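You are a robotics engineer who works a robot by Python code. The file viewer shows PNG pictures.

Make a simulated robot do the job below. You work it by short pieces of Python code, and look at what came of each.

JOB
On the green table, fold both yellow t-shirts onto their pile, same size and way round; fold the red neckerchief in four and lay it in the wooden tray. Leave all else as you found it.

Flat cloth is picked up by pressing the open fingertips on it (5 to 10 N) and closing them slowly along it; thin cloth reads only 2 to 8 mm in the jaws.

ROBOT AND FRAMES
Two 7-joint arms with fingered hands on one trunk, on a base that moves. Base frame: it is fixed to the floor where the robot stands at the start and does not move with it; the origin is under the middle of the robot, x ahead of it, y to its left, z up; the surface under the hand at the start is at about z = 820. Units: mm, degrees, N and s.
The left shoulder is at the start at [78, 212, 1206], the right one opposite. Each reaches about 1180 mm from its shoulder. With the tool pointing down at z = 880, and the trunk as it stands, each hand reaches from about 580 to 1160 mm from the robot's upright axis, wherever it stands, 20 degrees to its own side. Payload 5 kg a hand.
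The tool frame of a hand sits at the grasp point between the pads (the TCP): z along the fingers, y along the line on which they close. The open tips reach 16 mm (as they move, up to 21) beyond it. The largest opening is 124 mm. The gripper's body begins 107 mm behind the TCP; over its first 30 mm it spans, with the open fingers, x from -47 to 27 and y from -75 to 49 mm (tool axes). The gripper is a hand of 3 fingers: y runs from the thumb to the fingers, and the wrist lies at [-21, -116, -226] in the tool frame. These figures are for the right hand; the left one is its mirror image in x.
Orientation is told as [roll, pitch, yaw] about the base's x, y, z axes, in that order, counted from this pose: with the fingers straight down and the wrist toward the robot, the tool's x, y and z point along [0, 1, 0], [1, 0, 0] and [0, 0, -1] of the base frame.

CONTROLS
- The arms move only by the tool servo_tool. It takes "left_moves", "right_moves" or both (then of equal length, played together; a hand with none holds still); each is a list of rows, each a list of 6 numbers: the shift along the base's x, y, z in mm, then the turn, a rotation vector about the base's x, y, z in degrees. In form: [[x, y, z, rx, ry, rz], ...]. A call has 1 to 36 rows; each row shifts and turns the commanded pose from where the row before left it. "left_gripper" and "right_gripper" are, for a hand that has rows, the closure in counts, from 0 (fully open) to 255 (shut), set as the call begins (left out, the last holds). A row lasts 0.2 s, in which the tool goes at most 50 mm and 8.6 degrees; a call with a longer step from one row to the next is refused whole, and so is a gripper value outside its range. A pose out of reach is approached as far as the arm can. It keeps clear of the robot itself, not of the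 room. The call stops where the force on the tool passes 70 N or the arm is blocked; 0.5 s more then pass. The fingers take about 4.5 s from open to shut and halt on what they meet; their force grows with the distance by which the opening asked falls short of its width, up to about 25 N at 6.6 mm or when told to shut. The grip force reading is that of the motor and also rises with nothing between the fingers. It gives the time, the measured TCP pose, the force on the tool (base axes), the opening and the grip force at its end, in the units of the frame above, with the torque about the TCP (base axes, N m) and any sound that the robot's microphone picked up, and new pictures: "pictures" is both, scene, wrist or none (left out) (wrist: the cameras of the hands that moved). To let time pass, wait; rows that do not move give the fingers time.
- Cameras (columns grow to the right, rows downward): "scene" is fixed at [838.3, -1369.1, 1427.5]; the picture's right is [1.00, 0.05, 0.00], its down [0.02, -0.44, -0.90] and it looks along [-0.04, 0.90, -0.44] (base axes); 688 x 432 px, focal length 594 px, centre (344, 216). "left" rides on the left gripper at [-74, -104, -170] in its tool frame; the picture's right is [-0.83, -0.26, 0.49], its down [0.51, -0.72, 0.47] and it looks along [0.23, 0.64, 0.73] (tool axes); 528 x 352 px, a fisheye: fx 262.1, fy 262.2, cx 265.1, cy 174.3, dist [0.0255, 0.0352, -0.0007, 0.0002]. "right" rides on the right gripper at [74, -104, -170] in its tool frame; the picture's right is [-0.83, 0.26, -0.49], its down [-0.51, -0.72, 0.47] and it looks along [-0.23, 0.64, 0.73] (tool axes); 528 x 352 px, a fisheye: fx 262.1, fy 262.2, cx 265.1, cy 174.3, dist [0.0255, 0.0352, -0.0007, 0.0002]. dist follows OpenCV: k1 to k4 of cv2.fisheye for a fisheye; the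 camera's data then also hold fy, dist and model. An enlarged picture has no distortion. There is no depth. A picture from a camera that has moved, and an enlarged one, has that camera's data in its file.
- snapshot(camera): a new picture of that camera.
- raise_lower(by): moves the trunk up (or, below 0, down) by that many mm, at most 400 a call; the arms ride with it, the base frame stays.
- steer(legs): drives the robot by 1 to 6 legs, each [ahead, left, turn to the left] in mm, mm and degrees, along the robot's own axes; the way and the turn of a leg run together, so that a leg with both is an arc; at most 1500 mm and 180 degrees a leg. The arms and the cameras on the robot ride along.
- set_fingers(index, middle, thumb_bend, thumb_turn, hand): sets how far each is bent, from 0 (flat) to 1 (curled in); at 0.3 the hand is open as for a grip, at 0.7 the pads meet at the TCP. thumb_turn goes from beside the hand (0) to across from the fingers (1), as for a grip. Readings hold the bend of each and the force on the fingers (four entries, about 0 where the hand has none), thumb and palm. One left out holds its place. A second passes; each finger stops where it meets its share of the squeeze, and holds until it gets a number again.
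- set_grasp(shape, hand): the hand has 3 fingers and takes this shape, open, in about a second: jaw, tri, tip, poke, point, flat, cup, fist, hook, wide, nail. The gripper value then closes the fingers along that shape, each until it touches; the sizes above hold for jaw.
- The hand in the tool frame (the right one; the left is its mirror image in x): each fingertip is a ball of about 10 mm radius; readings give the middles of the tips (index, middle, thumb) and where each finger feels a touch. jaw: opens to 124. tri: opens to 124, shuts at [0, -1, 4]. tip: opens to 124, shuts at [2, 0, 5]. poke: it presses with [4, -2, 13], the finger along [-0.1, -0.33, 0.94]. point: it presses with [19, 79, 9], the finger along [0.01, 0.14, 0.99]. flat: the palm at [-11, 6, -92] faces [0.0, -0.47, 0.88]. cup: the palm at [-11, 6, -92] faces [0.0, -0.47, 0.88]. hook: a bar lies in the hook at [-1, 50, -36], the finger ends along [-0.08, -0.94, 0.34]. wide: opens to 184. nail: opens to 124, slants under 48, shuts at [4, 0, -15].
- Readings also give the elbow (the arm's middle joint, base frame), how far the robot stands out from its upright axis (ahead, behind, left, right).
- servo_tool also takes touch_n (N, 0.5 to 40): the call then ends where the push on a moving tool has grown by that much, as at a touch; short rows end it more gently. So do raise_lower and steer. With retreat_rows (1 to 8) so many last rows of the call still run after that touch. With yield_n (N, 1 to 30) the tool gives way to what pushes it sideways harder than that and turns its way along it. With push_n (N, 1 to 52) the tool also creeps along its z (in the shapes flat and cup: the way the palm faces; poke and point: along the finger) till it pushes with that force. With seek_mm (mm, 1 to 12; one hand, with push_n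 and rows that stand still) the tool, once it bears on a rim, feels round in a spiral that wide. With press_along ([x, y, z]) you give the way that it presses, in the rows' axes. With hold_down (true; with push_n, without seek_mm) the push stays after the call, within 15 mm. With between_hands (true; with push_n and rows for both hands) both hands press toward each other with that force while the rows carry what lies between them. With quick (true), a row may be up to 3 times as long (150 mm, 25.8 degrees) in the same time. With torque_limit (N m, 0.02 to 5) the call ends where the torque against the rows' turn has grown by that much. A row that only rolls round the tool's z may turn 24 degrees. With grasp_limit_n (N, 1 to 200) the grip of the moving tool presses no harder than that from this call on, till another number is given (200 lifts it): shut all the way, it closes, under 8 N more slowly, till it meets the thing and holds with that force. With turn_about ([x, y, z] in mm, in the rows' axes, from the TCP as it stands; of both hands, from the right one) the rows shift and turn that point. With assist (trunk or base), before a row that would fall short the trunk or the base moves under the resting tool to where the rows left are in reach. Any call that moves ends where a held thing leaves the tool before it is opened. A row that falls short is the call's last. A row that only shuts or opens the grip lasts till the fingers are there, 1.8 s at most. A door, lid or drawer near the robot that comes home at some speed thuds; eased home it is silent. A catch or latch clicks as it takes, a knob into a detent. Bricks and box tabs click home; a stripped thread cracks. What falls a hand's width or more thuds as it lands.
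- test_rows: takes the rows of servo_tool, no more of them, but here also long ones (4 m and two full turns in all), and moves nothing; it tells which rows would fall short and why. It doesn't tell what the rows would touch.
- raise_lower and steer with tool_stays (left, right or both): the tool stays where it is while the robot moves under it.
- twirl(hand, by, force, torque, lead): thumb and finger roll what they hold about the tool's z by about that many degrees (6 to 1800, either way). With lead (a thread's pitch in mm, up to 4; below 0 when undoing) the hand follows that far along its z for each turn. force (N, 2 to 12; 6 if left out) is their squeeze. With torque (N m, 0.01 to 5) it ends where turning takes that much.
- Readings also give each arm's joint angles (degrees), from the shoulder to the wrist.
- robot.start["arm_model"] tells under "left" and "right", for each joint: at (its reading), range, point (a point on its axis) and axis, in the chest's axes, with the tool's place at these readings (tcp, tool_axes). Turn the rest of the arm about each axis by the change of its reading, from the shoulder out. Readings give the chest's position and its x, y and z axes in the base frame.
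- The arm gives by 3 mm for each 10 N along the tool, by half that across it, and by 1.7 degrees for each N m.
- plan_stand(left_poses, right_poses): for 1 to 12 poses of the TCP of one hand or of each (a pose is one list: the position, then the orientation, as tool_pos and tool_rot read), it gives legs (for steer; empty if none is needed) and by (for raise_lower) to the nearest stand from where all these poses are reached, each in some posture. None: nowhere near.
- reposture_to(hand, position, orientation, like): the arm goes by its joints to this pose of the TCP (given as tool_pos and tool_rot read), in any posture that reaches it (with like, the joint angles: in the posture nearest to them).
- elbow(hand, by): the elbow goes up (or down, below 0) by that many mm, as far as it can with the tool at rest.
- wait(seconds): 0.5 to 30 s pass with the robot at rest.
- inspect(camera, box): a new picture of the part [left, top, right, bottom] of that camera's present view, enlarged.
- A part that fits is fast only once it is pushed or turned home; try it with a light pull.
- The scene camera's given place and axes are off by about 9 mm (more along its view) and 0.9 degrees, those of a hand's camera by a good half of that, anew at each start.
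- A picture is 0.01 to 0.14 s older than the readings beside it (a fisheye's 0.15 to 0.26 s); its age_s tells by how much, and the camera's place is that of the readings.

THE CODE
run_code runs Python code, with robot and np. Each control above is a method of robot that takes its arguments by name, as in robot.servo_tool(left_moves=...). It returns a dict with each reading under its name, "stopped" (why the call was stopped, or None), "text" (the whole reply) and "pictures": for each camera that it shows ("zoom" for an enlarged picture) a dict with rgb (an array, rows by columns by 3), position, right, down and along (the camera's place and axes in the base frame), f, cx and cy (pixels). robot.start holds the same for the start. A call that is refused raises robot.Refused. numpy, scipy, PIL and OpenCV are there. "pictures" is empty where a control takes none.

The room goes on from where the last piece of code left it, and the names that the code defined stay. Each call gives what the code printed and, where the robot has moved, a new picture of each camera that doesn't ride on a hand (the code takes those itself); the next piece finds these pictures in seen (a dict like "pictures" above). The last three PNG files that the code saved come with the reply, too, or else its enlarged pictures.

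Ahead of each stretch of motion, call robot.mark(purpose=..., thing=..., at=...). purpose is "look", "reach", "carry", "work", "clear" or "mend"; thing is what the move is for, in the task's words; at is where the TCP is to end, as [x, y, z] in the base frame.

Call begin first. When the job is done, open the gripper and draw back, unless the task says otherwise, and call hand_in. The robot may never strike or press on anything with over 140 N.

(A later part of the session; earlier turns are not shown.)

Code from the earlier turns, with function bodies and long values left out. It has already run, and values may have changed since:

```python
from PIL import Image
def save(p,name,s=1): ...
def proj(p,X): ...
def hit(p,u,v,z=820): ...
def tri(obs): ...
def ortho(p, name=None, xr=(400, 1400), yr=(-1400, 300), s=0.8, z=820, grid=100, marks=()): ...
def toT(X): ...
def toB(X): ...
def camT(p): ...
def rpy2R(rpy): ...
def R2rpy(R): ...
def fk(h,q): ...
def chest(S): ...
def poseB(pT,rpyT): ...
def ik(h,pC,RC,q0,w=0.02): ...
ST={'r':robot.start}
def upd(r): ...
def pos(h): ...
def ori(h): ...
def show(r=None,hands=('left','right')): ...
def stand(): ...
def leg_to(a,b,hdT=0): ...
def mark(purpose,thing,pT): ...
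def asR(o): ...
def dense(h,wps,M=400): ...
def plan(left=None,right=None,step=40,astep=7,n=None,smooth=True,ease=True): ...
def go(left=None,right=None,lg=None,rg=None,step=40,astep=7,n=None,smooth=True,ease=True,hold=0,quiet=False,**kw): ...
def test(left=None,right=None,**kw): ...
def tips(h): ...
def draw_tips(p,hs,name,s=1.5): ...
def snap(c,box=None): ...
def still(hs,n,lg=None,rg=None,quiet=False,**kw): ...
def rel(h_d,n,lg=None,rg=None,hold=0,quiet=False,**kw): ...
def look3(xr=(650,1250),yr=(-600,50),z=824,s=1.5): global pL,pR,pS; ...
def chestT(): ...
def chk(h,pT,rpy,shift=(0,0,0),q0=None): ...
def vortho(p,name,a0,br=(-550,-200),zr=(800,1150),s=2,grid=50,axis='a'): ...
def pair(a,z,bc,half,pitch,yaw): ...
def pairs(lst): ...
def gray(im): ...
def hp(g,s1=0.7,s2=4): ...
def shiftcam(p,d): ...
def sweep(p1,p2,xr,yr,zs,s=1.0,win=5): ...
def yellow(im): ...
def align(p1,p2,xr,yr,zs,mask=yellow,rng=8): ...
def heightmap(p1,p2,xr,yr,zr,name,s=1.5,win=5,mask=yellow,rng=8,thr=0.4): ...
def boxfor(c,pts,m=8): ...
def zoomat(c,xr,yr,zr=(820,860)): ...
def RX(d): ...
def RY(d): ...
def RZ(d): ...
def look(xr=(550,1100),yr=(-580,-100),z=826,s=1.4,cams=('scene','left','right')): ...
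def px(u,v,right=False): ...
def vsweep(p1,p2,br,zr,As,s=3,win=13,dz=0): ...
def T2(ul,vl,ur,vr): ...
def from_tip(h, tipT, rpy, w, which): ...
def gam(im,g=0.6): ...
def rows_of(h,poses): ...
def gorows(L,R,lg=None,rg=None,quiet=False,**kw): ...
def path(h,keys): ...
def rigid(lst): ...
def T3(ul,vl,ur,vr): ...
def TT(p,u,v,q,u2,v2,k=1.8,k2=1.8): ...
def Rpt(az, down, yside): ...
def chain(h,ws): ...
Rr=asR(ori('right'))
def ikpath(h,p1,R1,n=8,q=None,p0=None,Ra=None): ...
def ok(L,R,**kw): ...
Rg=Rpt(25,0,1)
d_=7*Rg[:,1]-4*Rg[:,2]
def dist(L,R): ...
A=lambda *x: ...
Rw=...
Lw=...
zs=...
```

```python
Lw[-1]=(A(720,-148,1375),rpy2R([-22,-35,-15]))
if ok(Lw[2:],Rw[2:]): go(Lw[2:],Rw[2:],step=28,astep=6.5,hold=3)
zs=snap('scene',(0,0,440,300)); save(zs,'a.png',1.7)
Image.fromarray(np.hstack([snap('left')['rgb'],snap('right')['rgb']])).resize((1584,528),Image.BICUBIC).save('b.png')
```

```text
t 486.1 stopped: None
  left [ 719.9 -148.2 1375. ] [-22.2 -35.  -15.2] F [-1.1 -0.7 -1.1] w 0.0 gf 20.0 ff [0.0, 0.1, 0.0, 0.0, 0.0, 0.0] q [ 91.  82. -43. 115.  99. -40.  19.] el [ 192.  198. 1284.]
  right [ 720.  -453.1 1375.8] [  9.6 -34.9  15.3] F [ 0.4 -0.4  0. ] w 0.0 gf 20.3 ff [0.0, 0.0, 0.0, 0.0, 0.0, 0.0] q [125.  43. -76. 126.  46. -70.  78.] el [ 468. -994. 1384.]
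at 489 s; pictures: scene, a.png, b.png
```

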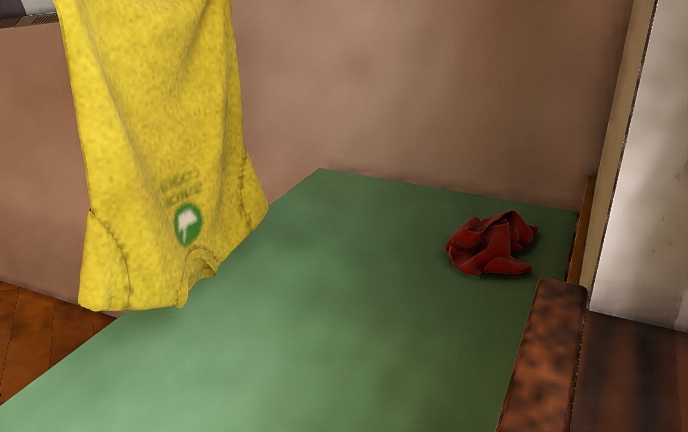

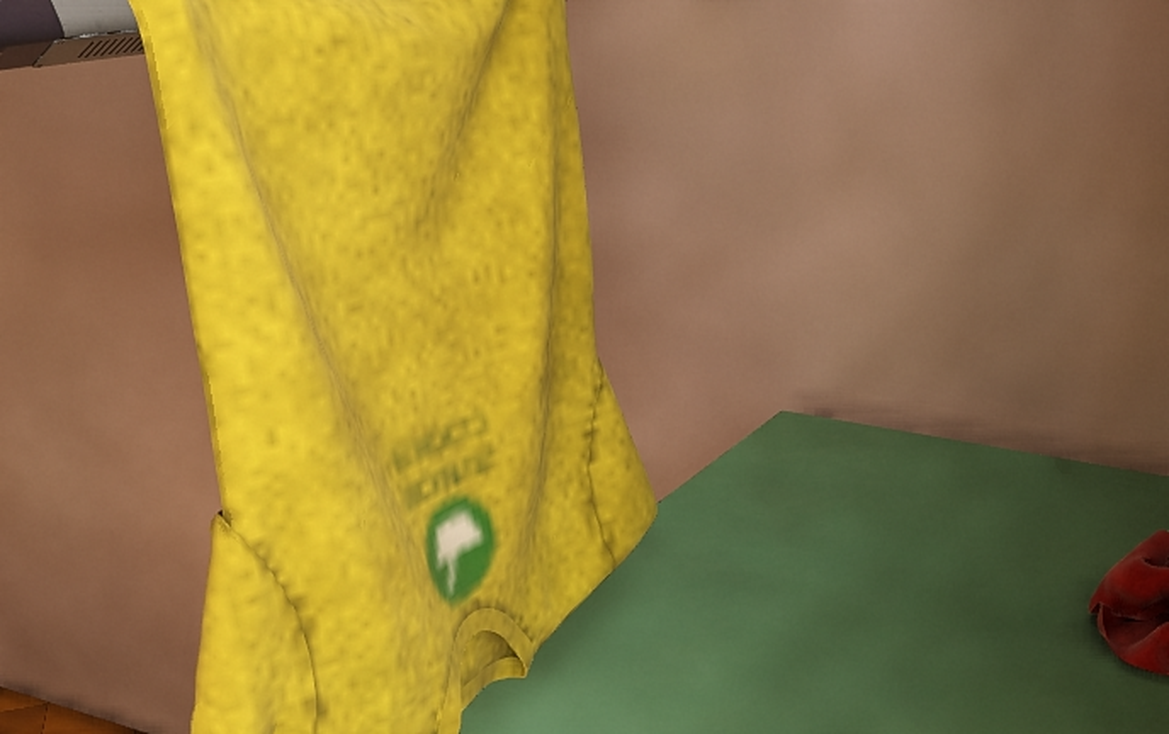

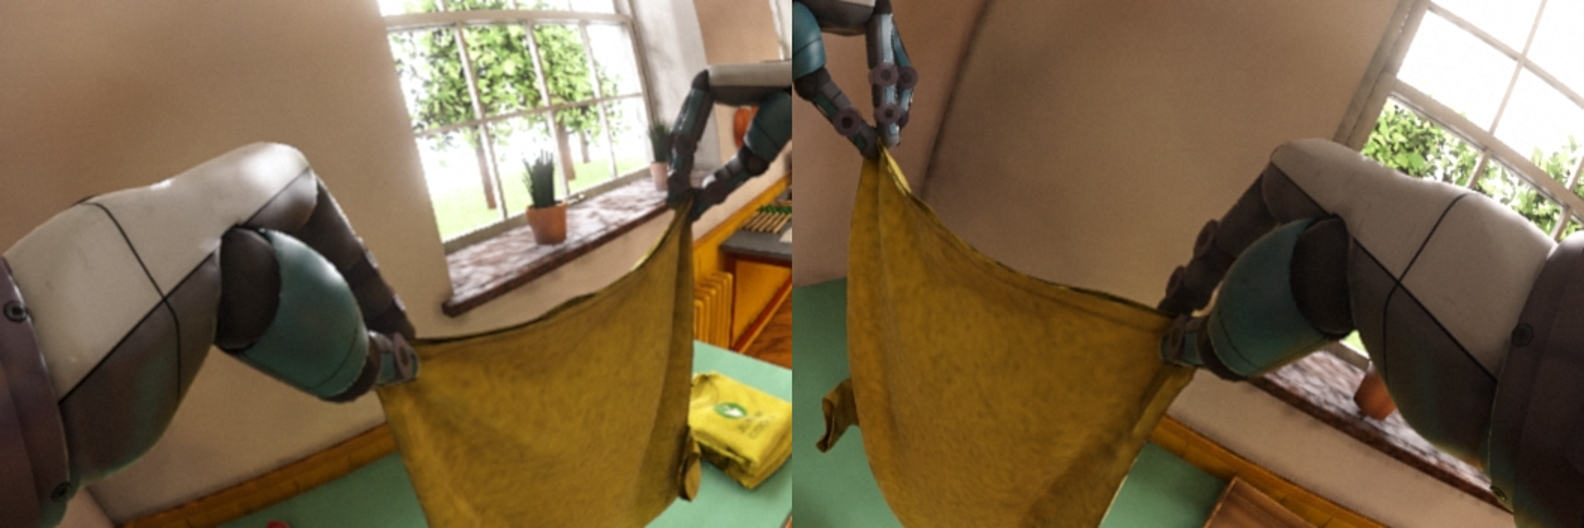

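```python
def two(lst,bc=-300):
    L=[(A(a,bc+hf,z),rpy2R([-ro,pi,-ya])) for a,z,hf,ro,pi,ya in lst]; R=[(A(a,bc-hf,z),rpy2R([ro,pi,ya])) for a,z,hf,ro,pi,ya in lst]
    return L,R
for a0,pi in ((552,-20),(556,-12),(565,-10)):
    seq=[(630,1365,156,15,-28,12),(a0+8,1325,159,14,pi-4,10),(a0,1225,160,12,pi,10),(625,1180,160,12,-10,8),(760,1118,160,10,-3,6),(900,992,160,8,8,5),(978,895,160,6,14,5),(1015,860,160,5,18,5)]
    print(a0,pi,ok(*two(seq)))
```

```text
right hand would fall short: row 6, 7, 8 (row 6: joint 4 at its end (1 is at the shoulder); short by 7.0 mm and 0.0 degrees; another posture of the arm reaches the last pose; with assist the robot looks for a place from which the rows are in reach)
552 -20 False
556 -12 True
565 -10 True
at 493 s; pictures: scene
```

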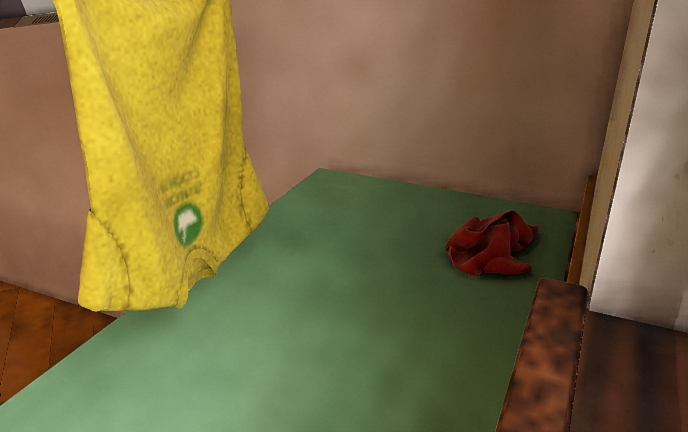

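```python
a0,pi=556,-12
seq=[(630,1365,156,15,-28,12),(a0+8,1330,159,14,pi-4,10),(a0,1235,160,12,pi,10),(625,1180,160,12,-10,8),(760,1118,160,10,-3,6),(900,992,160,8,8,5),(978,895,160,6,14,5),(1015,860,160,5,18,5)]
mark('work','yellow t-shirt',(1015,-140,860))
go(*two(seq[:3]),step=28)
zs=snap('scene',(0,100,420,400)); save(zs,'a.png',1.7)
Image.fromarray(np.hstack([snap('left')['rgb'],snap('right')['rgb']])).resize((1584,528),Image.BICUBIC).save('b.png')
```

```text
t 496.2 stopped: None
  left [ 556.  -139.9 1234.7] [-11.9 -12.4  -9.9] F [-0.9 -1.1 -0.6] w 0.0 gf 19.7 ff [0.0, 0.0, 0.0, 0.0, 0.1, 0.1] q [ 90. 100. -50. 137.  90. -52.  37.] el [  54.  202. 1334.]
  right [ 555.2 -460.  1235.6] [ 12.1 -12.    9.5] F [ 0.6  0.3 -0.4] w 0.0 gf 20.2 ff [0.1, 0.0, 0.0, 0.0, 0.0, 0.1] q [124.  42. -79. 143.  61. -85.  96.] el [ 472. -990. 1378.]
at 498 s; pictures: scene, a.png, b.png
```

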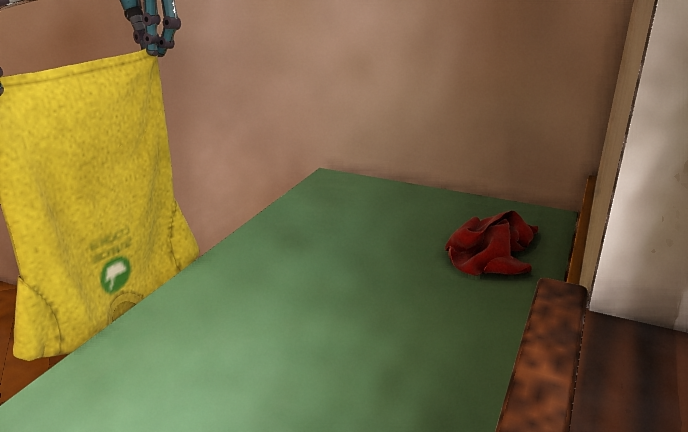

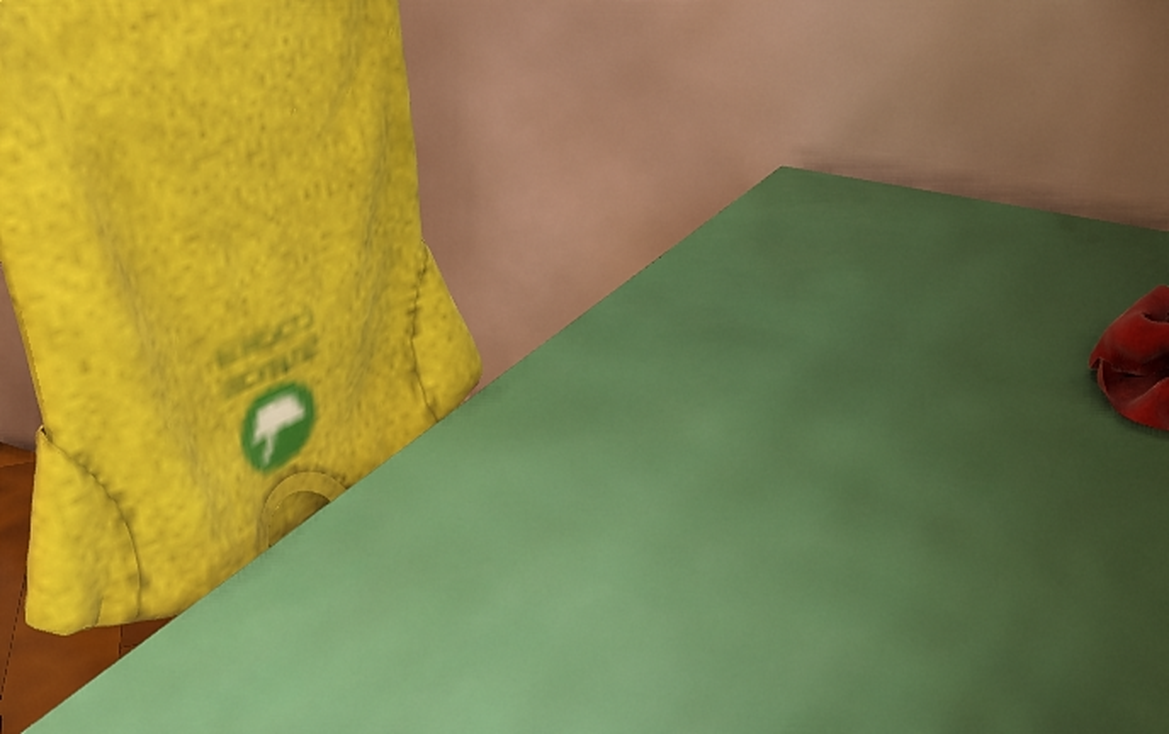

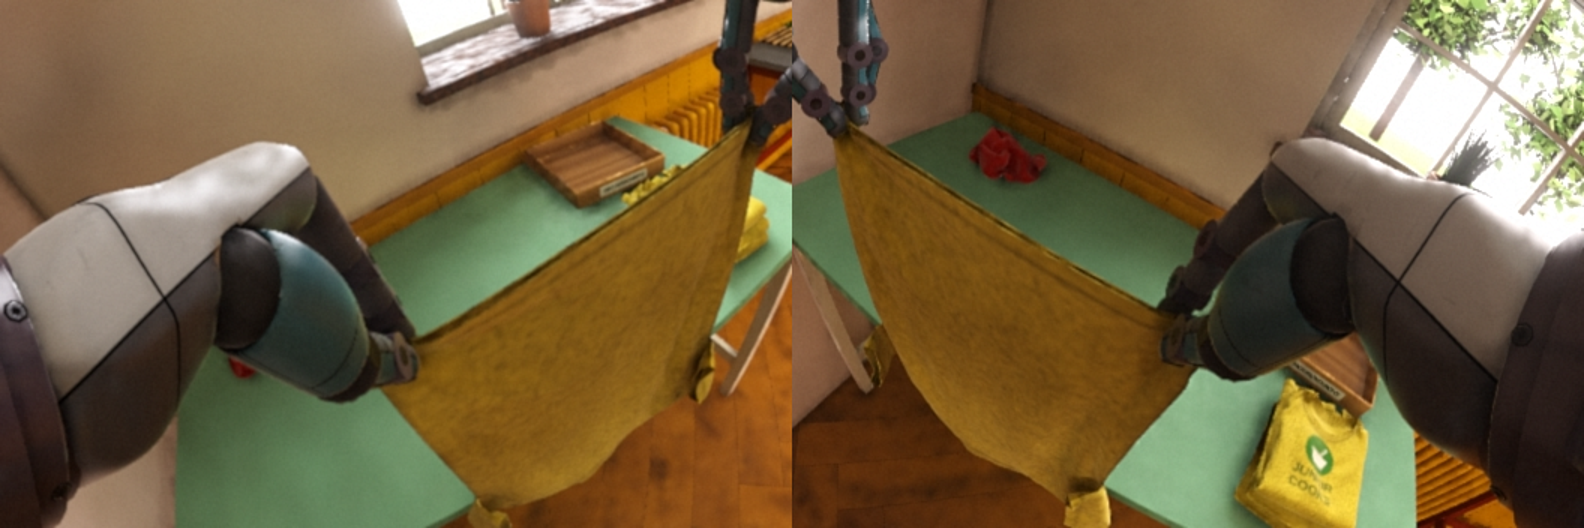

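```python
go(*two(seq[3:-1]+[(1000,868,160,5,17,5)]),step=28)
P=look((480,1080),(-600,0),823,1.15,('scene','left','right'))
zs=snap('scene',(0,200,460,432)); save(zs,'a.png',1.7)
```

```text
t 503.7 stopped: None
  left [ 999.5 -140.3  868.7] [-4.7 17.3 -5. ] F [ 0.  -0.6  0. ] w 0.0 gf 19.8 ff [0.0, 0.1, 0.0, 0.0, 0.0, 0.0] q [ 92.  27. -63.  38.  69. -66.   3.] el [ 518.  -80. 1159.]
  right [1000.2 -460.4  867.9] [ 5.  17.1  5.2] F [ 0.5  0.9 -0.3] w 0.0 gf 20.3 ff [0.0, 0.1, 0.1, 0.0, 0.0, 0.0] q [100.   6. -89.  37.  76. -61.  31.] el [ 572. -705. 1192.]
at 504 s; pictures: scene, o1.png, o2.png, a.png
```

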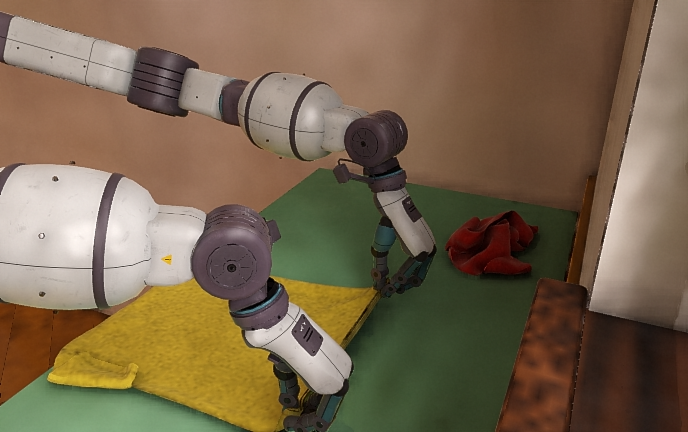

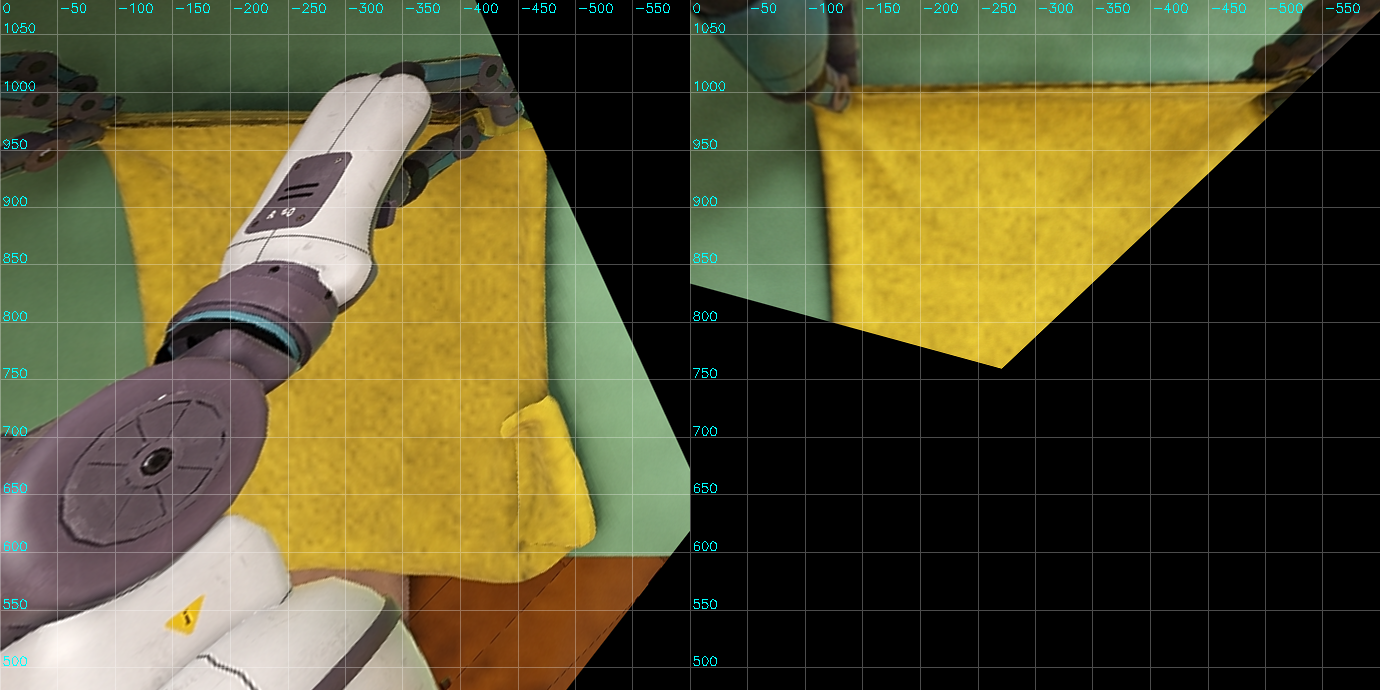

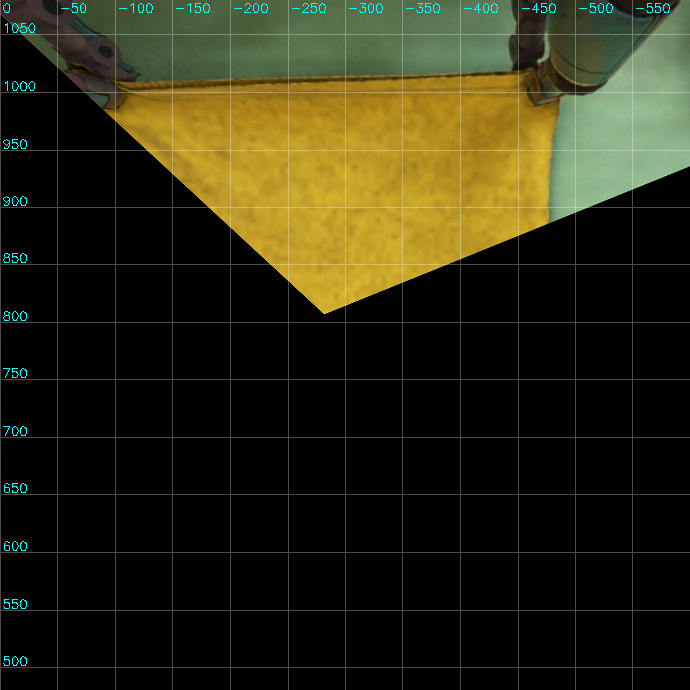

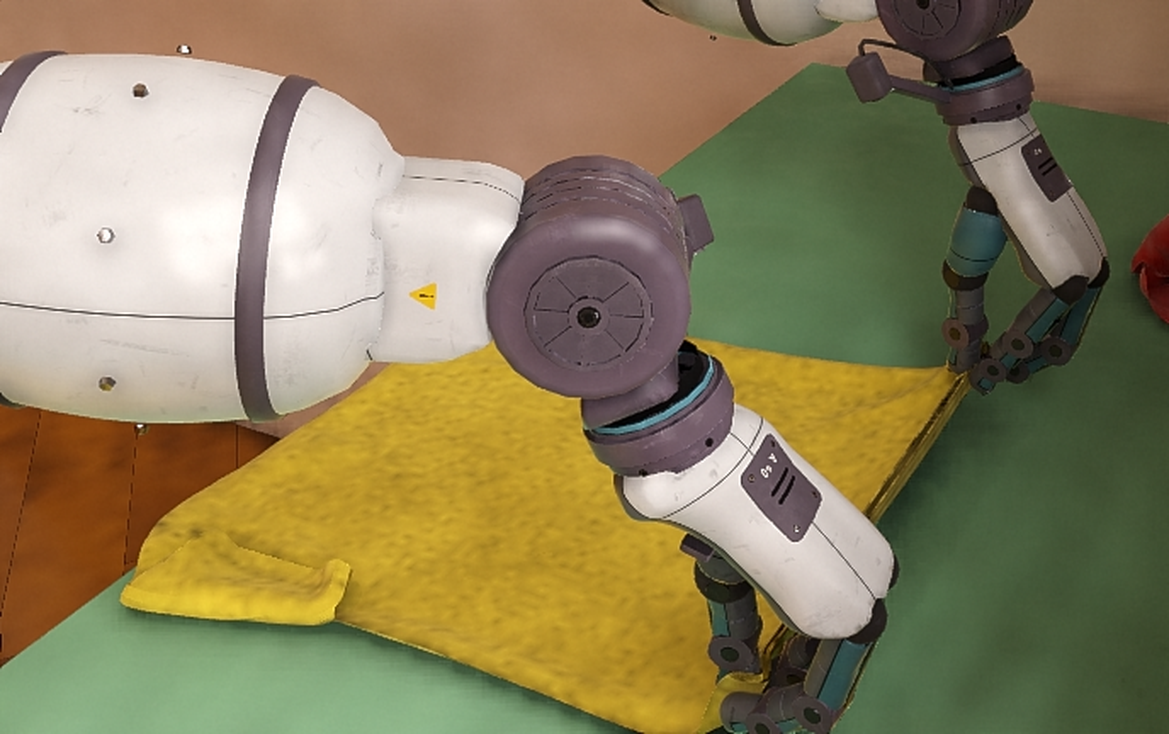

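```python
print({k_:v for k_,v in ST['r'].items() if 'stand' in k_ or 'out' in k_})
go(*two([(1014,857,160,3,17,5),(1024,847,160,0,17,5)]),step=10,quiet=True)
mark('clear','yellow t-shirt',(1050,-140,900))
still(['left','right'],4,lg=185,rg=185,quiet=True)
seq=[(1062,846,161,0,12,5),(1068,870,162,0,6,8),(1040,930,165,0,0,15)]
if ok(*two(seq)): go(*two(seq),step=16)
P=look((480,1100),(-600,0),823,1.15,('left','right'))
for sh in (0,80,130):
    print(sh,[chk('right',(1010,-455,840),[0,0,y_],shift=(sh,0,0))[:3] for y_ in (60,75,90)])
    print(sh,[chk('left',(1010,-145,840),[0,0,-y_],shift=(sh,0,0))[:3] for y_ in (60,75,90)])
```

```text
{"left joints allow a turn about the tool's z of": [20.0, -70.0], "right joints allow a turn about the tool's z of": [40.0, -30.0], 'stands out': [1040.0, 260.0, 490.0, 300.0]}
left hand would fall short: row 1 (row 1: the arm is stretched; short by 10.0 mm and 1.0 degrees; another posture of the arm reaches the last pose; with assist the robot looks for a place from which the rows are in reach)
0 [([93.0, 6.0, -70.0, 31.0, 92.0, -54.0, -47.0], 0.0, 0.0), ([96.0, -3.0, -68.0, 9.0, 102.0, -62.0, -75.0], 3.7, 1.7), ([97.0, -3.0, -75.0, 9.0, 110.0, -66.0, -89.0], 13.5, 6.3)]
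0 [([95.0, 18.0, -50.0, 9.0, 91.0, -69.0, -82.0], 2.3, 1.1), ([96.0, 18.0, -60.0, 9.0, 100.0, -73.0, -95.0], 11.8, 5.7), ([96.0, 18.0, -63.0, 9.0, 102.0, -77.0, -107.0], 20.8, 10.1)]
80 [([90.0, 20.0, -78.0, 61.0, 86.0, -49.0, -26.0], 0.0, 0.0), ([89.0, 16.0, -72.0, 52.0, 93.0, -59.0, -50.0], 0.0, 0.0), ([90.0, 10.0, -68.0, 41.0, 97.0, -69.0, -70.0], 0.0, 0.0)]
80 [([80.0, 37.0, -50.0, 53.0, 90.0, -67.0, -59.0], 0.0, 0.0), ([83.0, 32.0, -49.0, 42.0, 92.0, -78.0, -78.0], 0.0, 0.0), ([89.0, 25.0, -49.0, 26.0, 90.0, -88.0, -98.0], 0.0, 0.0)]
130 [([91.0, 25.0, -82.0, 73.0, 82.0, -47.0, -17.0], 0.0, 0.0), ([88.0, 22.0, -75.0, 66.0, 91.0, -56.0, -41.0], 0.0, 0.0), ([87.0, 18.0, -70.0, 58.0, 96.0, -66.0, -61.0], 0.0, 0.0)]
130 [([75.0, 44.0, -52.0, 66.0, 91.0, -65.0, -53.0], 0.0, 0.0), ([77.0, 40.0, -50.0, 58.0, 94.0, -75.0, -71.0], 0.0, 0.0), ([81.0, 35.0, -50.0, 49.0, 95.0, -85.0, -87.0], 0.0, 0.0)]
at 508 s; pictures: scene, o1.png
```

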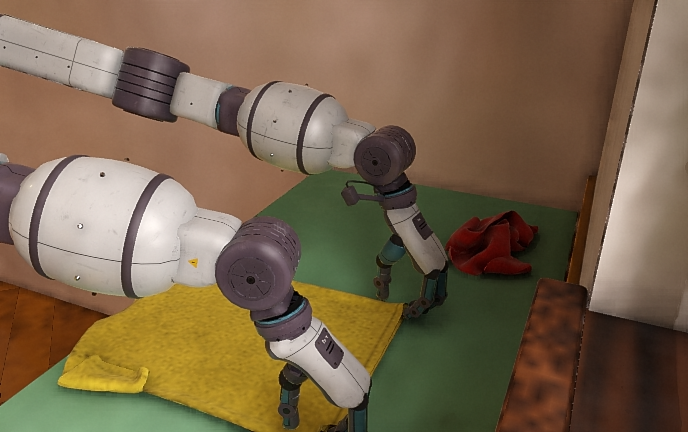

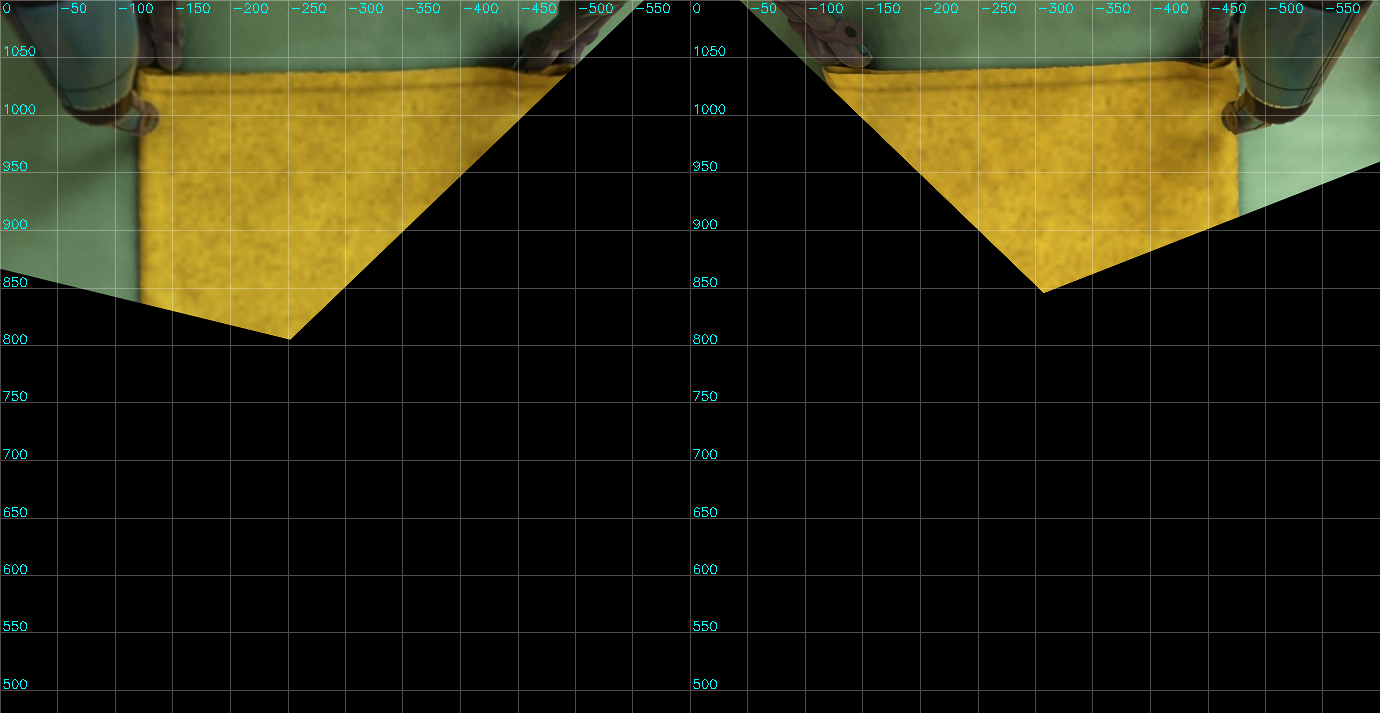

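```python
for nm,h,p,y_ in (('Rhem','right',(1012,-452,840),90),('Lsl','left',(640,-460,840),-90),('Lsl2','left',(640,-215,850),-90),('Lhem','left',(1012,-148,840),-90),('Lhem2','left',(1012,-320,850),-90),('Rsl','right',(640,-140,840),90),('Rsl2','right',(640,-385,850),90),('Rhem2','right',(1012,-280,850),90)):
    print(nm,chk(h,p,[0,0,y_],shift=(100,0,0)))
Lw=[[1038,-140,848,0,5,-5],[1040,-141,885,0,0,-8],[820,-270,960,0,0,-50],[570,-430,930,0,0,-85]]
Rw=[[1038,-460,848,0,5,5],[1040,-460,885,0,0,8],[980,-458,930,0,0,50],[905,-452,920,0,0,88]]
print(ok(Lw,Rw))
```

```text
Rhem ([89.0, 13.0, -69.0, 48.0, 96.0, -68.0, -66.0], 0.0, 0.0, [643.0, -771.0, 1115.0])
Lsl ([74.0, 48.0, -76.0, 121.0, 76.0, -56.0, -25.0], 0.0, 0.0, [478.0, 59.0, 1083.0])
Lsl2 ([69.0, 73.0, -69.0, 118.0, 102.0, -54.0, -59.0], 0.0, 0.0, [331.0, 176.0, 1184.0])
Lhem ([85.0, 29.0, -49.0, 37.0, 92.0, -87.0, -92.0], 0.0, 0.0, [594.0, -61.0, 1117.0])
Lhem2 ([83.0, 24.0, -54.0, 51.0, 91.0, -80.0, -76.0], 0.0, 0.0, [603.0, -100.0, 1095.0])
Rsl ([90.0, 5.0, -94.0, 95.0, 65.0, -50.0, 3.0], 0.0, 0.0, [646.0, -697.0, 1107.0])
Rsl2 ([92.0, 34.0, -95.0, 117.0, 71.0, -46.0, -6.0], 0.0, 0.0, [593.0, -933.0, 1142.0])
Rhem2 ([92.0, -6.0, -69.0, 29.0, 95.0, -65.0, -66.0], 0.0, 0.0, [651.0, -610.0, 1144.0])
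right hand would fall short: row 2, 3, 4, 5, 6, 7, 8, 9, 10, 11, 12, 13, 14, 15, 16, 17, 18, 19 (row 2: joint 4 at its end (1 is at the shoulder); short by 6.0 mm and 6.0 degrees; another posture of the arm reaches the last pose; with assist the robot looks for a place from which the rows are in reach)
False
at 508 s; pictures: scene
```

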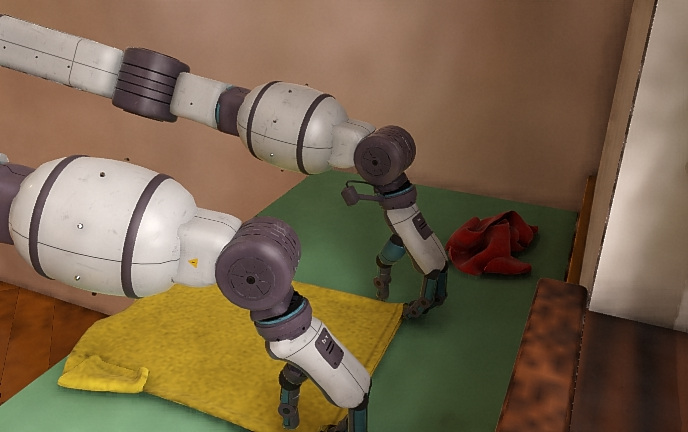

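```python
show()
for w0,w1 in (((1034,848,6),(1034,885,-4)),((1030,848,4),(1032,885,-8)),((1036,850,0),(1038,885,-12)),((1028,852,8),(1028,885,-4))):
    Lw=[[w0[0],-140,w0[1],0,w0[2],-5],[w1[0],-141,w1[1],0,w1[2],-8],[820,-270,960,0,0,-50],[570,-430,930,0,0,-85]]
    Rw=[[w0[0],-460,w0[1],0,w0[2],5],[w1[0],-460,w1[1],0,w1[2],8],[960,-458,930,0,-4,45],[905,-452,920,0,0,88]]
    print(w0,w1,ok(Lw,Rw),ok(Lw,Rw,step=15,astep=4))
```

```text
t 508.1 stopped: None
  left [1024.2 -139.4  846.7] [-0.1 17.1 -5.1] F [ 0.1 -0.2  0.3] w 33.7 gf 0.2 ff [0.0, 0.1, 0.0, 0.1, 0.0, 0.0] q [ 95.  20. -64.  23.  68. -63.  -5.] el [ 546. -141. 1170.]
  right [1022.6 -460.7  845.8] [-0.1 17.   4.9] F [ 0.4 -0.  -0.2] w 33.5 gf 0.0 ff [0.0, 0.1, 0.0, 0.1, 0.1, 0.1] q [ 99.  -9. -86.   9.  77. -59.  16.] el [ 559. -588. 1190.]
right hand would fall short: row 2, 3, 4, 6, 7, 8, 9, 10, 11, 12, 14, 16 (row 2: joint 4 at its end (1 is at the shoulder); short by 5.0 mm and 6.0 degrees; another posture of the arm reaches the last pose; with assist the robot looks for a place from which the rows are in reach)
right hand would fall short: row 2, 3, 4, 5, 6, 7, 9, 10, 11, 12, 13, 14, 15, 16, 17, 18, 19, 21, 24, 27, 34 (row 2: joint 4 at its end (1 is at the shoulder); short by 3.0 mm and 3.0 degrees; another posture of the arm reaches the last pose; with assist the robot looks for a place from which the rows are in reach)
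(1034, 848, 6) (1034, 885, -4) False False
right hand would fall short: row 2, 3, 4, 5, 7, 8, 9, 10, 11, 12, 14, 16, 19 (row 2: joint 4 at its end (1 is at the shoulder); short by 3.0 mm and 6.0 degrees; another posture of the arm reaches the last pose; with assist the robot looks for a place from which the rows are in reach)
right hand would fall short: row 2, 3, 4, 5, 6, 7, 8, 11, 13, 14, 15, 16, 17, 18, 20, 23, 26, 30 (row 2: joint 4 at its end (1 is at the shoulder); short by 1.0 mm and 3.0 degrees; another posture of the arm reaches the last pose; with assist the robot looks for a place from which the rows are in reach)
(1030, 848, 4) (1032, 885, -8) False False
right hand would fall short: row 2, 3, 4, 5, 6, 8, 9, 10, 11, 12, 14, 16, 18 (row 2: joint 4 at its end (1 is at the shoulder); short by 5.0 mm and 6.0 degrees; another posture of the arm reaches the last pose; with assist the robot looks for a place from which the rows are in reach)
right hand would fall short: row 2, 3, 4, 5, 6, 7, 8, 11, 13, 14, 15, 16, 17, 18, 20, 23, 25, 28, 32 (row 2: joint 4 at its end (1 is at the shoulder); short by 2.0 mm and 3.0 degrees; another posture of the arm reaches the last pose; with assist the robot looks for a place from which the rows are in reach)
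(1036, 850, 0) (1038, 885, -12) False False
right hand would fall short: row 2, 3, 4, 6, 7, 8, 9, 10, 11, 13, 15, 18 (row 2: joint 4 at its end (1 is at the shoulder); short by 6.0 mm and 6.0 degrees; another posture of the arm reaches the last pose; with assist the robot looks for a place from which the rows are in reach)
right hand would fall short: row 2, 3, 4, 5, 6, 7, 9, 11, 12, 13, 14, 15, 16, 17, 18, 19, 21, 24, 28 (row 2: joint 4 at its end (1 is at the shoulder); short by 3.0 mm and 3.0 degrees; another posture of the arm reaches the last pose; with assist the robot looks for a place from which the rows are in reach)
(1028, 852, 8) (1028, 885, -4) False False
at 508 s; pictures: scene
```

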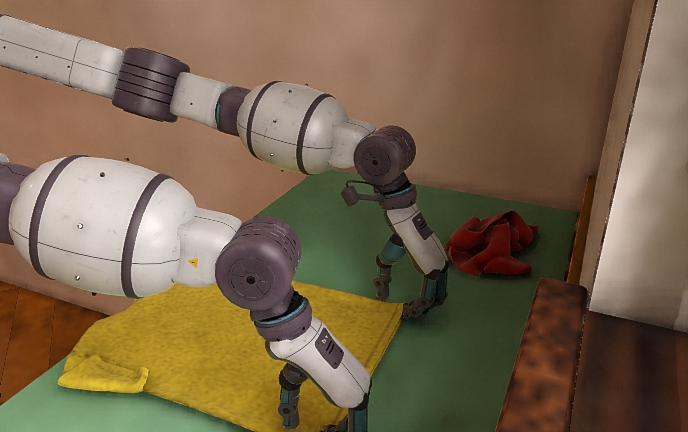

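```python
for da,z in ((10,885),(13,885),(16,885),(19,885),(18,905),(22,905),(25,905)):
    Rw=[[1023+da*0.6,-460,846+(z-846)*0.5,0,17,5],[1023+da,-460,z,0,17,5]]
    a_=ok(None,Rw,step=12)
    print(da,z,a_, ok(None,Rw+[[1020+da,-460,z+15,0,10,10],[960,-458,930,0,0,45],[905,-452,920,0,0,88]],step=20) if a_ else '')
```

```text
right hand would fall short: row 1 (row 1: the arm is stretched; short by 6.0 mm and 0.0 degrees; the last pose is in reach with the trunk moved by -50.0 mm; with assist the robot looks for a place from which the rows are in reach)
10 885 False 
right hand would fall short: row 1, 2 (row 1: the arm is stretched; short by 8.0 mm and 0.0 degrees; the last pose is in reach with the trunk moved by -50.0 mm; with assist the robot looks for a place from which the rows are in reach)
13 885 False 
right hand would fall short: row 1, 2, 4 (row 1: the arm is stretched; short by 7.0 mm and 0.0 degrees; the last pose is in reach with the trunk moved by -50.0 mm; with assist the robot looks for a place from which the rows are in reach)
16 885 False 
right hand would fall short: row 1, 2, 3, 5 (row 1: the arm is stretched; short by 7.0 mm and 0.0 degrees; the last pose is in reach with the trunk moved by -50.0 mm; with assist the robot looks for a place from which the rows are in reach)
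19 885 False 
right hand would fall short: row 1, 2, 4 (row 1: the arm is stretched; short by 8.0 mm and 0.0 degrees; the last pose is in reach with the trunk moved by -50.0 mm; with assist the robot looks for a place from which the rows are in reach)
18 905 False 
right hand would fall short: row 1, 2, 3, 5 (row 1: the arm is stretched; short by 7.0 mm and 0.0 degrees; the last pose is in reach with the trunk moved by -50.0 mm; with assist the robot looks for a place from which the rows are in reach)
22 905 False 
right hand would fall short: row 1, 2, 3, 5 (row 1: the arm is stretched; short by 7.0 mm and 0.0 degrees; the last pose is in reach with the trunk moved by -50.0 mm; with assist the robot looks for a place from which the rows are in reach)
25 905 False
at 508 s; pictures: scene
```

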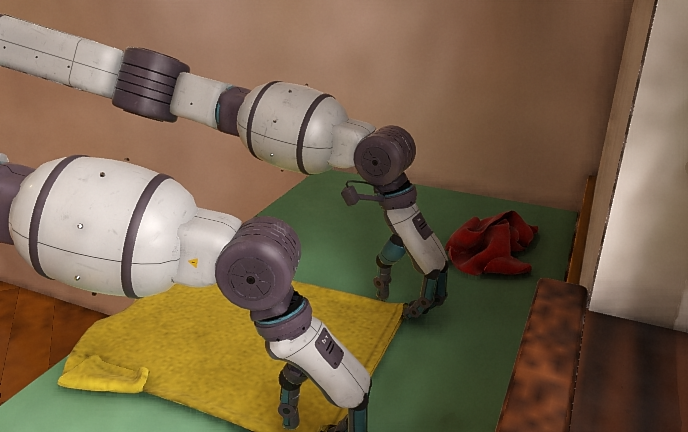

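```python
Rr_=asR(ori('right')); wr=pos('right')+Rr_@A(-21,-116,-226)
Rw=[]
for pi in (10,3,-5,-13):
    Rn=rpy2R([0,pi,5]); Rw.append((wr-Rn@A(-21,-116,-226),Rn))
Lw=[[1040,-140,848,0,10,-5],[1056,-141,858,0,3,-6],[1050,-146,892,0,-3,-10],[1000,-165,935,0,-3,-20]]
print(np.round([w[0] for w in Rw]))
if ok(Lw,Rw,step=25):
    mark('clear','yellow t-shirt',Rw[-1][0]); go(Lw,Rw,step=25)
    print(ok(None,[[1050,-458,930,0,-8,30],[905,-452,920,0,0,88]]))
```

```text
[[1053. -458.  853.]
 [1081. -455.  864.]
 [1113. -452.  881.]
 [1141. -450.  902.]]
right hand would fall short: row 4 (row 4: the arm is stretched; short by 26.0 mm and 5.0 degrees; the last pose is in reach with the trunk moved by -50.0 mm; with assist the robot looks for a place from which the rows are in reach)
at 508 s; pictures: scene
```

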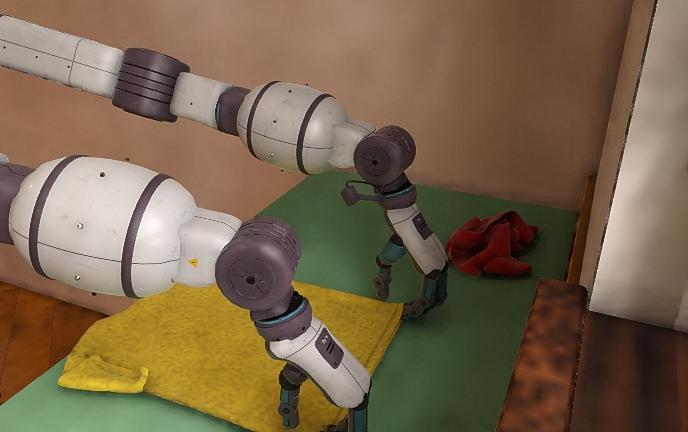

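```python
good=[]
for m in (0,1,2,3):
  for st,ast in ((25,7),(15,4),(40,8)):
    Rw=[]
    for i,pi in enumerate((10,3,-5,-13)):
        Rn=rpy2R([0,pi,5]); Rw.append((wr-A(m*min(1,(i+1)/2),0,0)-Rn@A(-21,-116,-226),Rn))
    rows=plan(Lw,Rw,step=st,astep=ast); t_=robot.test_rows(**rows)['text']
    print(m,st,t_.split('\n')[0][:150])
print(np.round(robot.start['arm_model']['right']['point']))
```

```text
0 25 right hand would fall short: row 4 (row 4: the arm is stretched; short by 26.0 mm and 5.0 degrees; the last pose is in reach with the trunk moved by -
0 15 right hand would fall short: row 6 (row 6: the arm is stretched; short by 16.0 mm and 3.0 degrees; the last pose is in reach with the trunk moved by -
0 40 right hand would fall short: row 1 (row 1: the arm is stretched; short by 18.0 mm and 4.0 degrees; the last pose is in reach with the trunk moved by -
1 25 right hand would fall short: row 4 (row 4: the arm is stretched; short by 3.0 mm and 0.0 degrees; another posture of the arm reaches the last pose; wi
1 15 right hand would fall short: row 7 (row 7: the arm is stretched; short by 9.0 mm and 1.0 degrees; another posture of the arm reaches the last pose; wi
1 40 right hand would fall short: row 1 (row 1: the arm is stretched; short by 15.0 mm and 3.0 degrees; another posture of the arm reaches the last pose; w
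2 25 right hand would fall short: row 6 (row 6: the arm is stretched; short by 15.0 mm and 3.0 degrees; another posture of the arm reaches the last pose; w
2 15 right hand would fall short: row 1 (row 1: the arm is stretched; short by 6.0 mm and 1.0 degrees; another posture of the arm reaches the last pose; wi
2 40 right hand would fall short: row 5 (row 5: the arm is stretched; short by 10.0 mm and 2.0 degrees; another posture of the arm reaches the last pose; w
3 25 right hand would fall short: row 6 (row 6: the arm is stretched; short by 5.0 mm and 1.0 degrees; another posture of the arm reaches the last pose; wi
3 15 right hand would fall short: row 11 (row 11: the arm is stretched; short by 8.0 mm and 1.0 degrees; another posture of the arm reaches the last pose; 
3 40 every row is in reach
[[  20. -128.    0.]
 [  20. -212.    0.]
 [  27. -354.  -18.]
 [  70. -688.  -35.]
 [ 172. -672.   69.]
 [ 363. -569.  276.]
 [ 413. -569.  254.]]
at 508 s; pictures: scene
```

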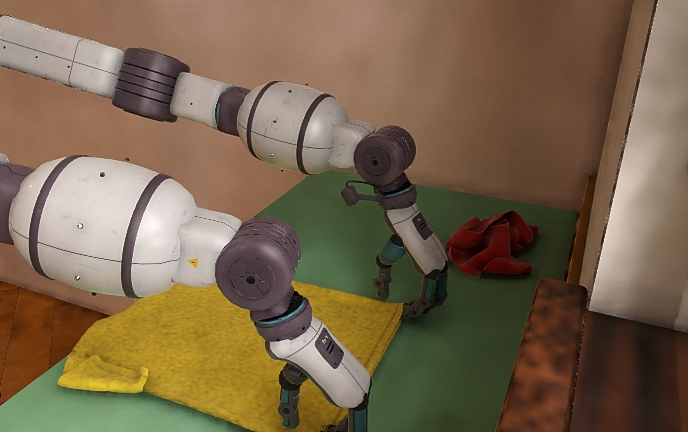

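```python
mark('clear','yellow t-shirt',(1123,-460,846))
upd(robot.steer(legs=[leg_to(141,-484,0.3)])); show(); print(stand())
def jpath(h,q1):
    q0=np.array(ST['r'][h+'_joint angles'],float); c,R=chestT()
    off=pos(h)-(R@fk(h,q0)[0]+c)
    for u in np.linspace(0,1,11):
        p,Rt,_=fk(h,q0+(np.array(q1)-q0)*u); p=R@p+c+off; Rt=R@Rt
        tp=np.array(ST['r'][h+'_fingertips'])@Rt.T+p
        print(round(u,1),p.round(),'lowest',round(tp[:,2].min()-10))
c_=chk('right',(1005,-452,925),[0,0,88],q0=[89,13,-69,48,96,-68,-66]); print(c_); jpath('right',c_[0])
P=look((480,1100),(-600,0),823,1.15,('scene','left','right'))
```

```text
t 509.9 stopped: None
  left [1125.4 -138.7  848. ] [-0.1 17.1 -5.1] F [ 0.1 -0.6  0.3] w 33.7 gf 0.0 ff [0.1, 0.1, 0.0, 0.0, 0.0, 0.0] q [ 95.  20. -64.  22.  68. -63.  -5.] el [ 648. -141. 1170.]
  right [1123.8 -460.4  847.3] [-0.1 16.9  4.9] F [ 0.4 -0.3 -0.2] w 33.3 gf 0.1 ff [0.1, 0.0, 0.0, 0.0, 0.1, 0.0] q [ 99.  -8. -86.   9.  77. -59.  15.] el [ 661. -587. 1190.]
[ 1.45202552e+02 -4.84053044e+02  3.00000000e-01]
([92.0, 17.0, -68.0, 58.0, 96.0, -70.0, -56.0], 0.0, 0.0, [648.0, -805.0, 1146.0])
0.0 [1124. -460.  847.] lowest 824
0.1 [1110. -453.  841.] lowest 818
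0.2 [1097. -447.  839.] lowest 815
0.3 [1084. -442.  840.] lowest 816
0.4 [1072. -438.  845.] lowest 821
0.5 [1060. -436.  852.] lowest 829
0.6 [1048. -435.  862.] lowest 840
0.7 [1036. -435.  874.] lowest 854
0.8 [1025. -437.  889.] lowest 870
0.9 [1013. -439.  905.] lowest 889
1.0 [1000. -443.  923.] lowest 908
at 510 s; pictures: scene, o1.png, o2.png
```

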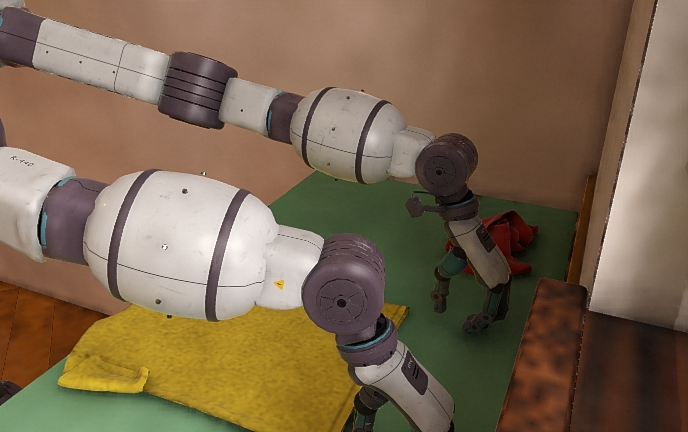

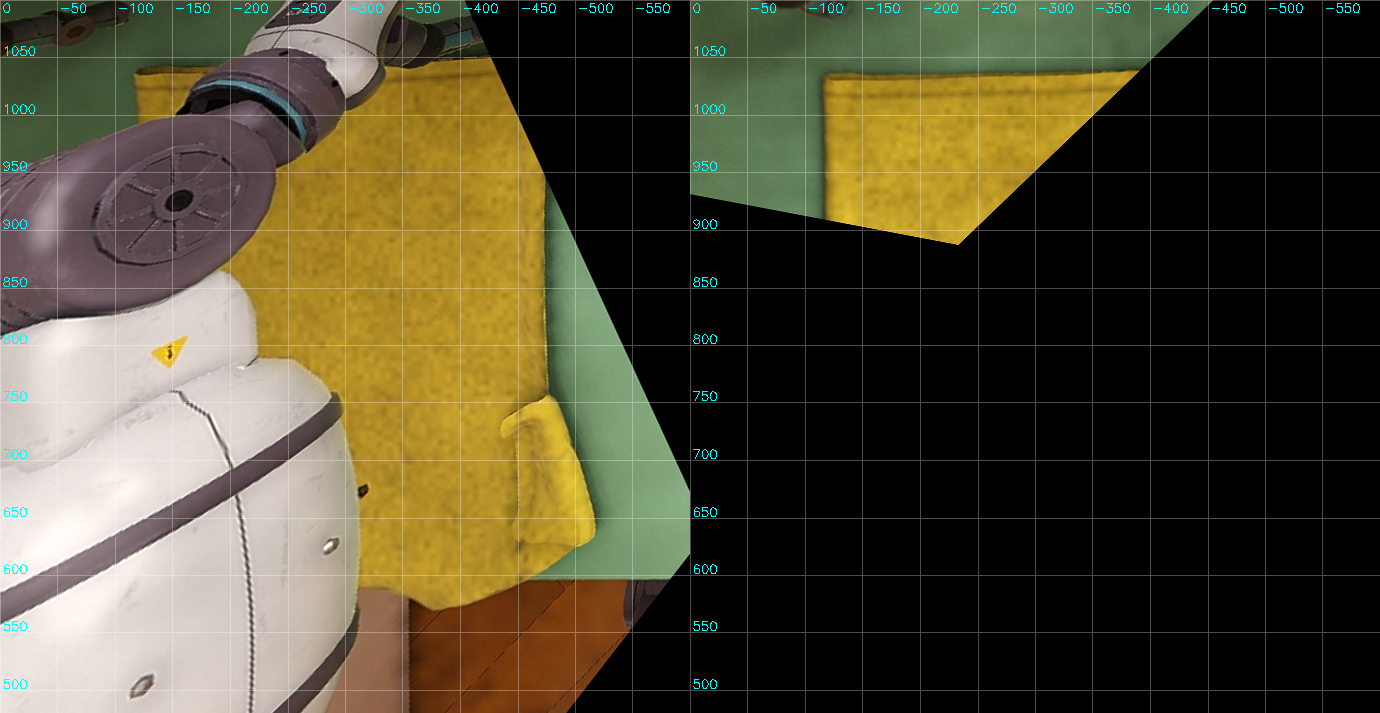

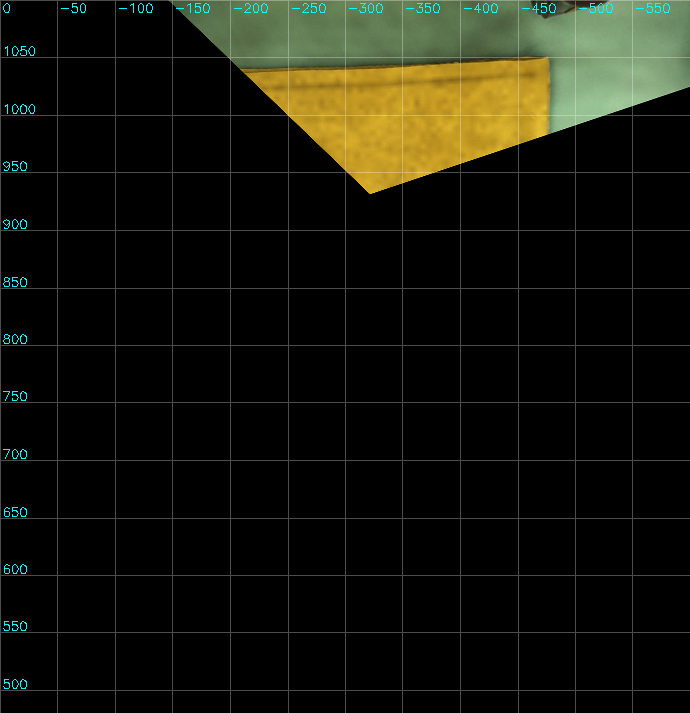

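```python
q0=ST['r']['right_joint angles']
for p,rp,qq in (((1070,-458,935),[0,0,25],[97,12,-80,50,78,-52,5]),((1050,-456,935),[0,-5,45],[95,14,-78,55,82,-52,-10])):
    c_=chk('right',p,rp,q0=qq); print(c_); jpath('right',c_[0])
```

```text
([98.0, 21.0, -82.0, 69.0, 60.0, -54.0, 28.0], 0.0, 0.0, [652.0, -829.0, 1185.0])
0.0 [1124. -460.  847.] lowest 824
0.1 [1127. -460.  850.] lowest 828
0.2 [1129. -459.  854.] lowest 833
0.3 [1129. -459.  860.] lowest 839
0.4 [1127. -459.  867.] lowest 847
0.5 [1123. -459.  875.] lowest 856
0.6 [1117. -459.  885.] lowest 866
0.7 [1109. -459.  895.] lowest 877
0.8 [1098. -460.  907.] lowest 890
0.9 [1085. -460.  920.] lowest 904
1.0 [1070. -461.  934.] lowest 918
([95.0, 24.0, -78.0, 71.0, 73.0, -48.0, 1.0], 0.0, 0.0, [636.0, -858.0, 1164.0])
0.0 [1124. -460.  847.] lowest 824
0.1 [1126. -458.  847.] lowest 824
0.2 [1126. -455.  848.] lowest 827
0.3 [1124. -454.  852.] lowest 832
0.4 [1120. -452.  858.] lowest 839
0.5 [1114. -451.  866.] lowest 848
0.6 [1106. -451.  877.] lowest 859
0.7 [1095. -451.  889.] lowest 872
0.8 [1082. -452.  902.] lowest 887
0.9 [1067. -453.  917.] lowest 902
1.0 [1049. -455.  934.] lowest 917
at 510 s; pictures: none, as the robot has not moved
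```

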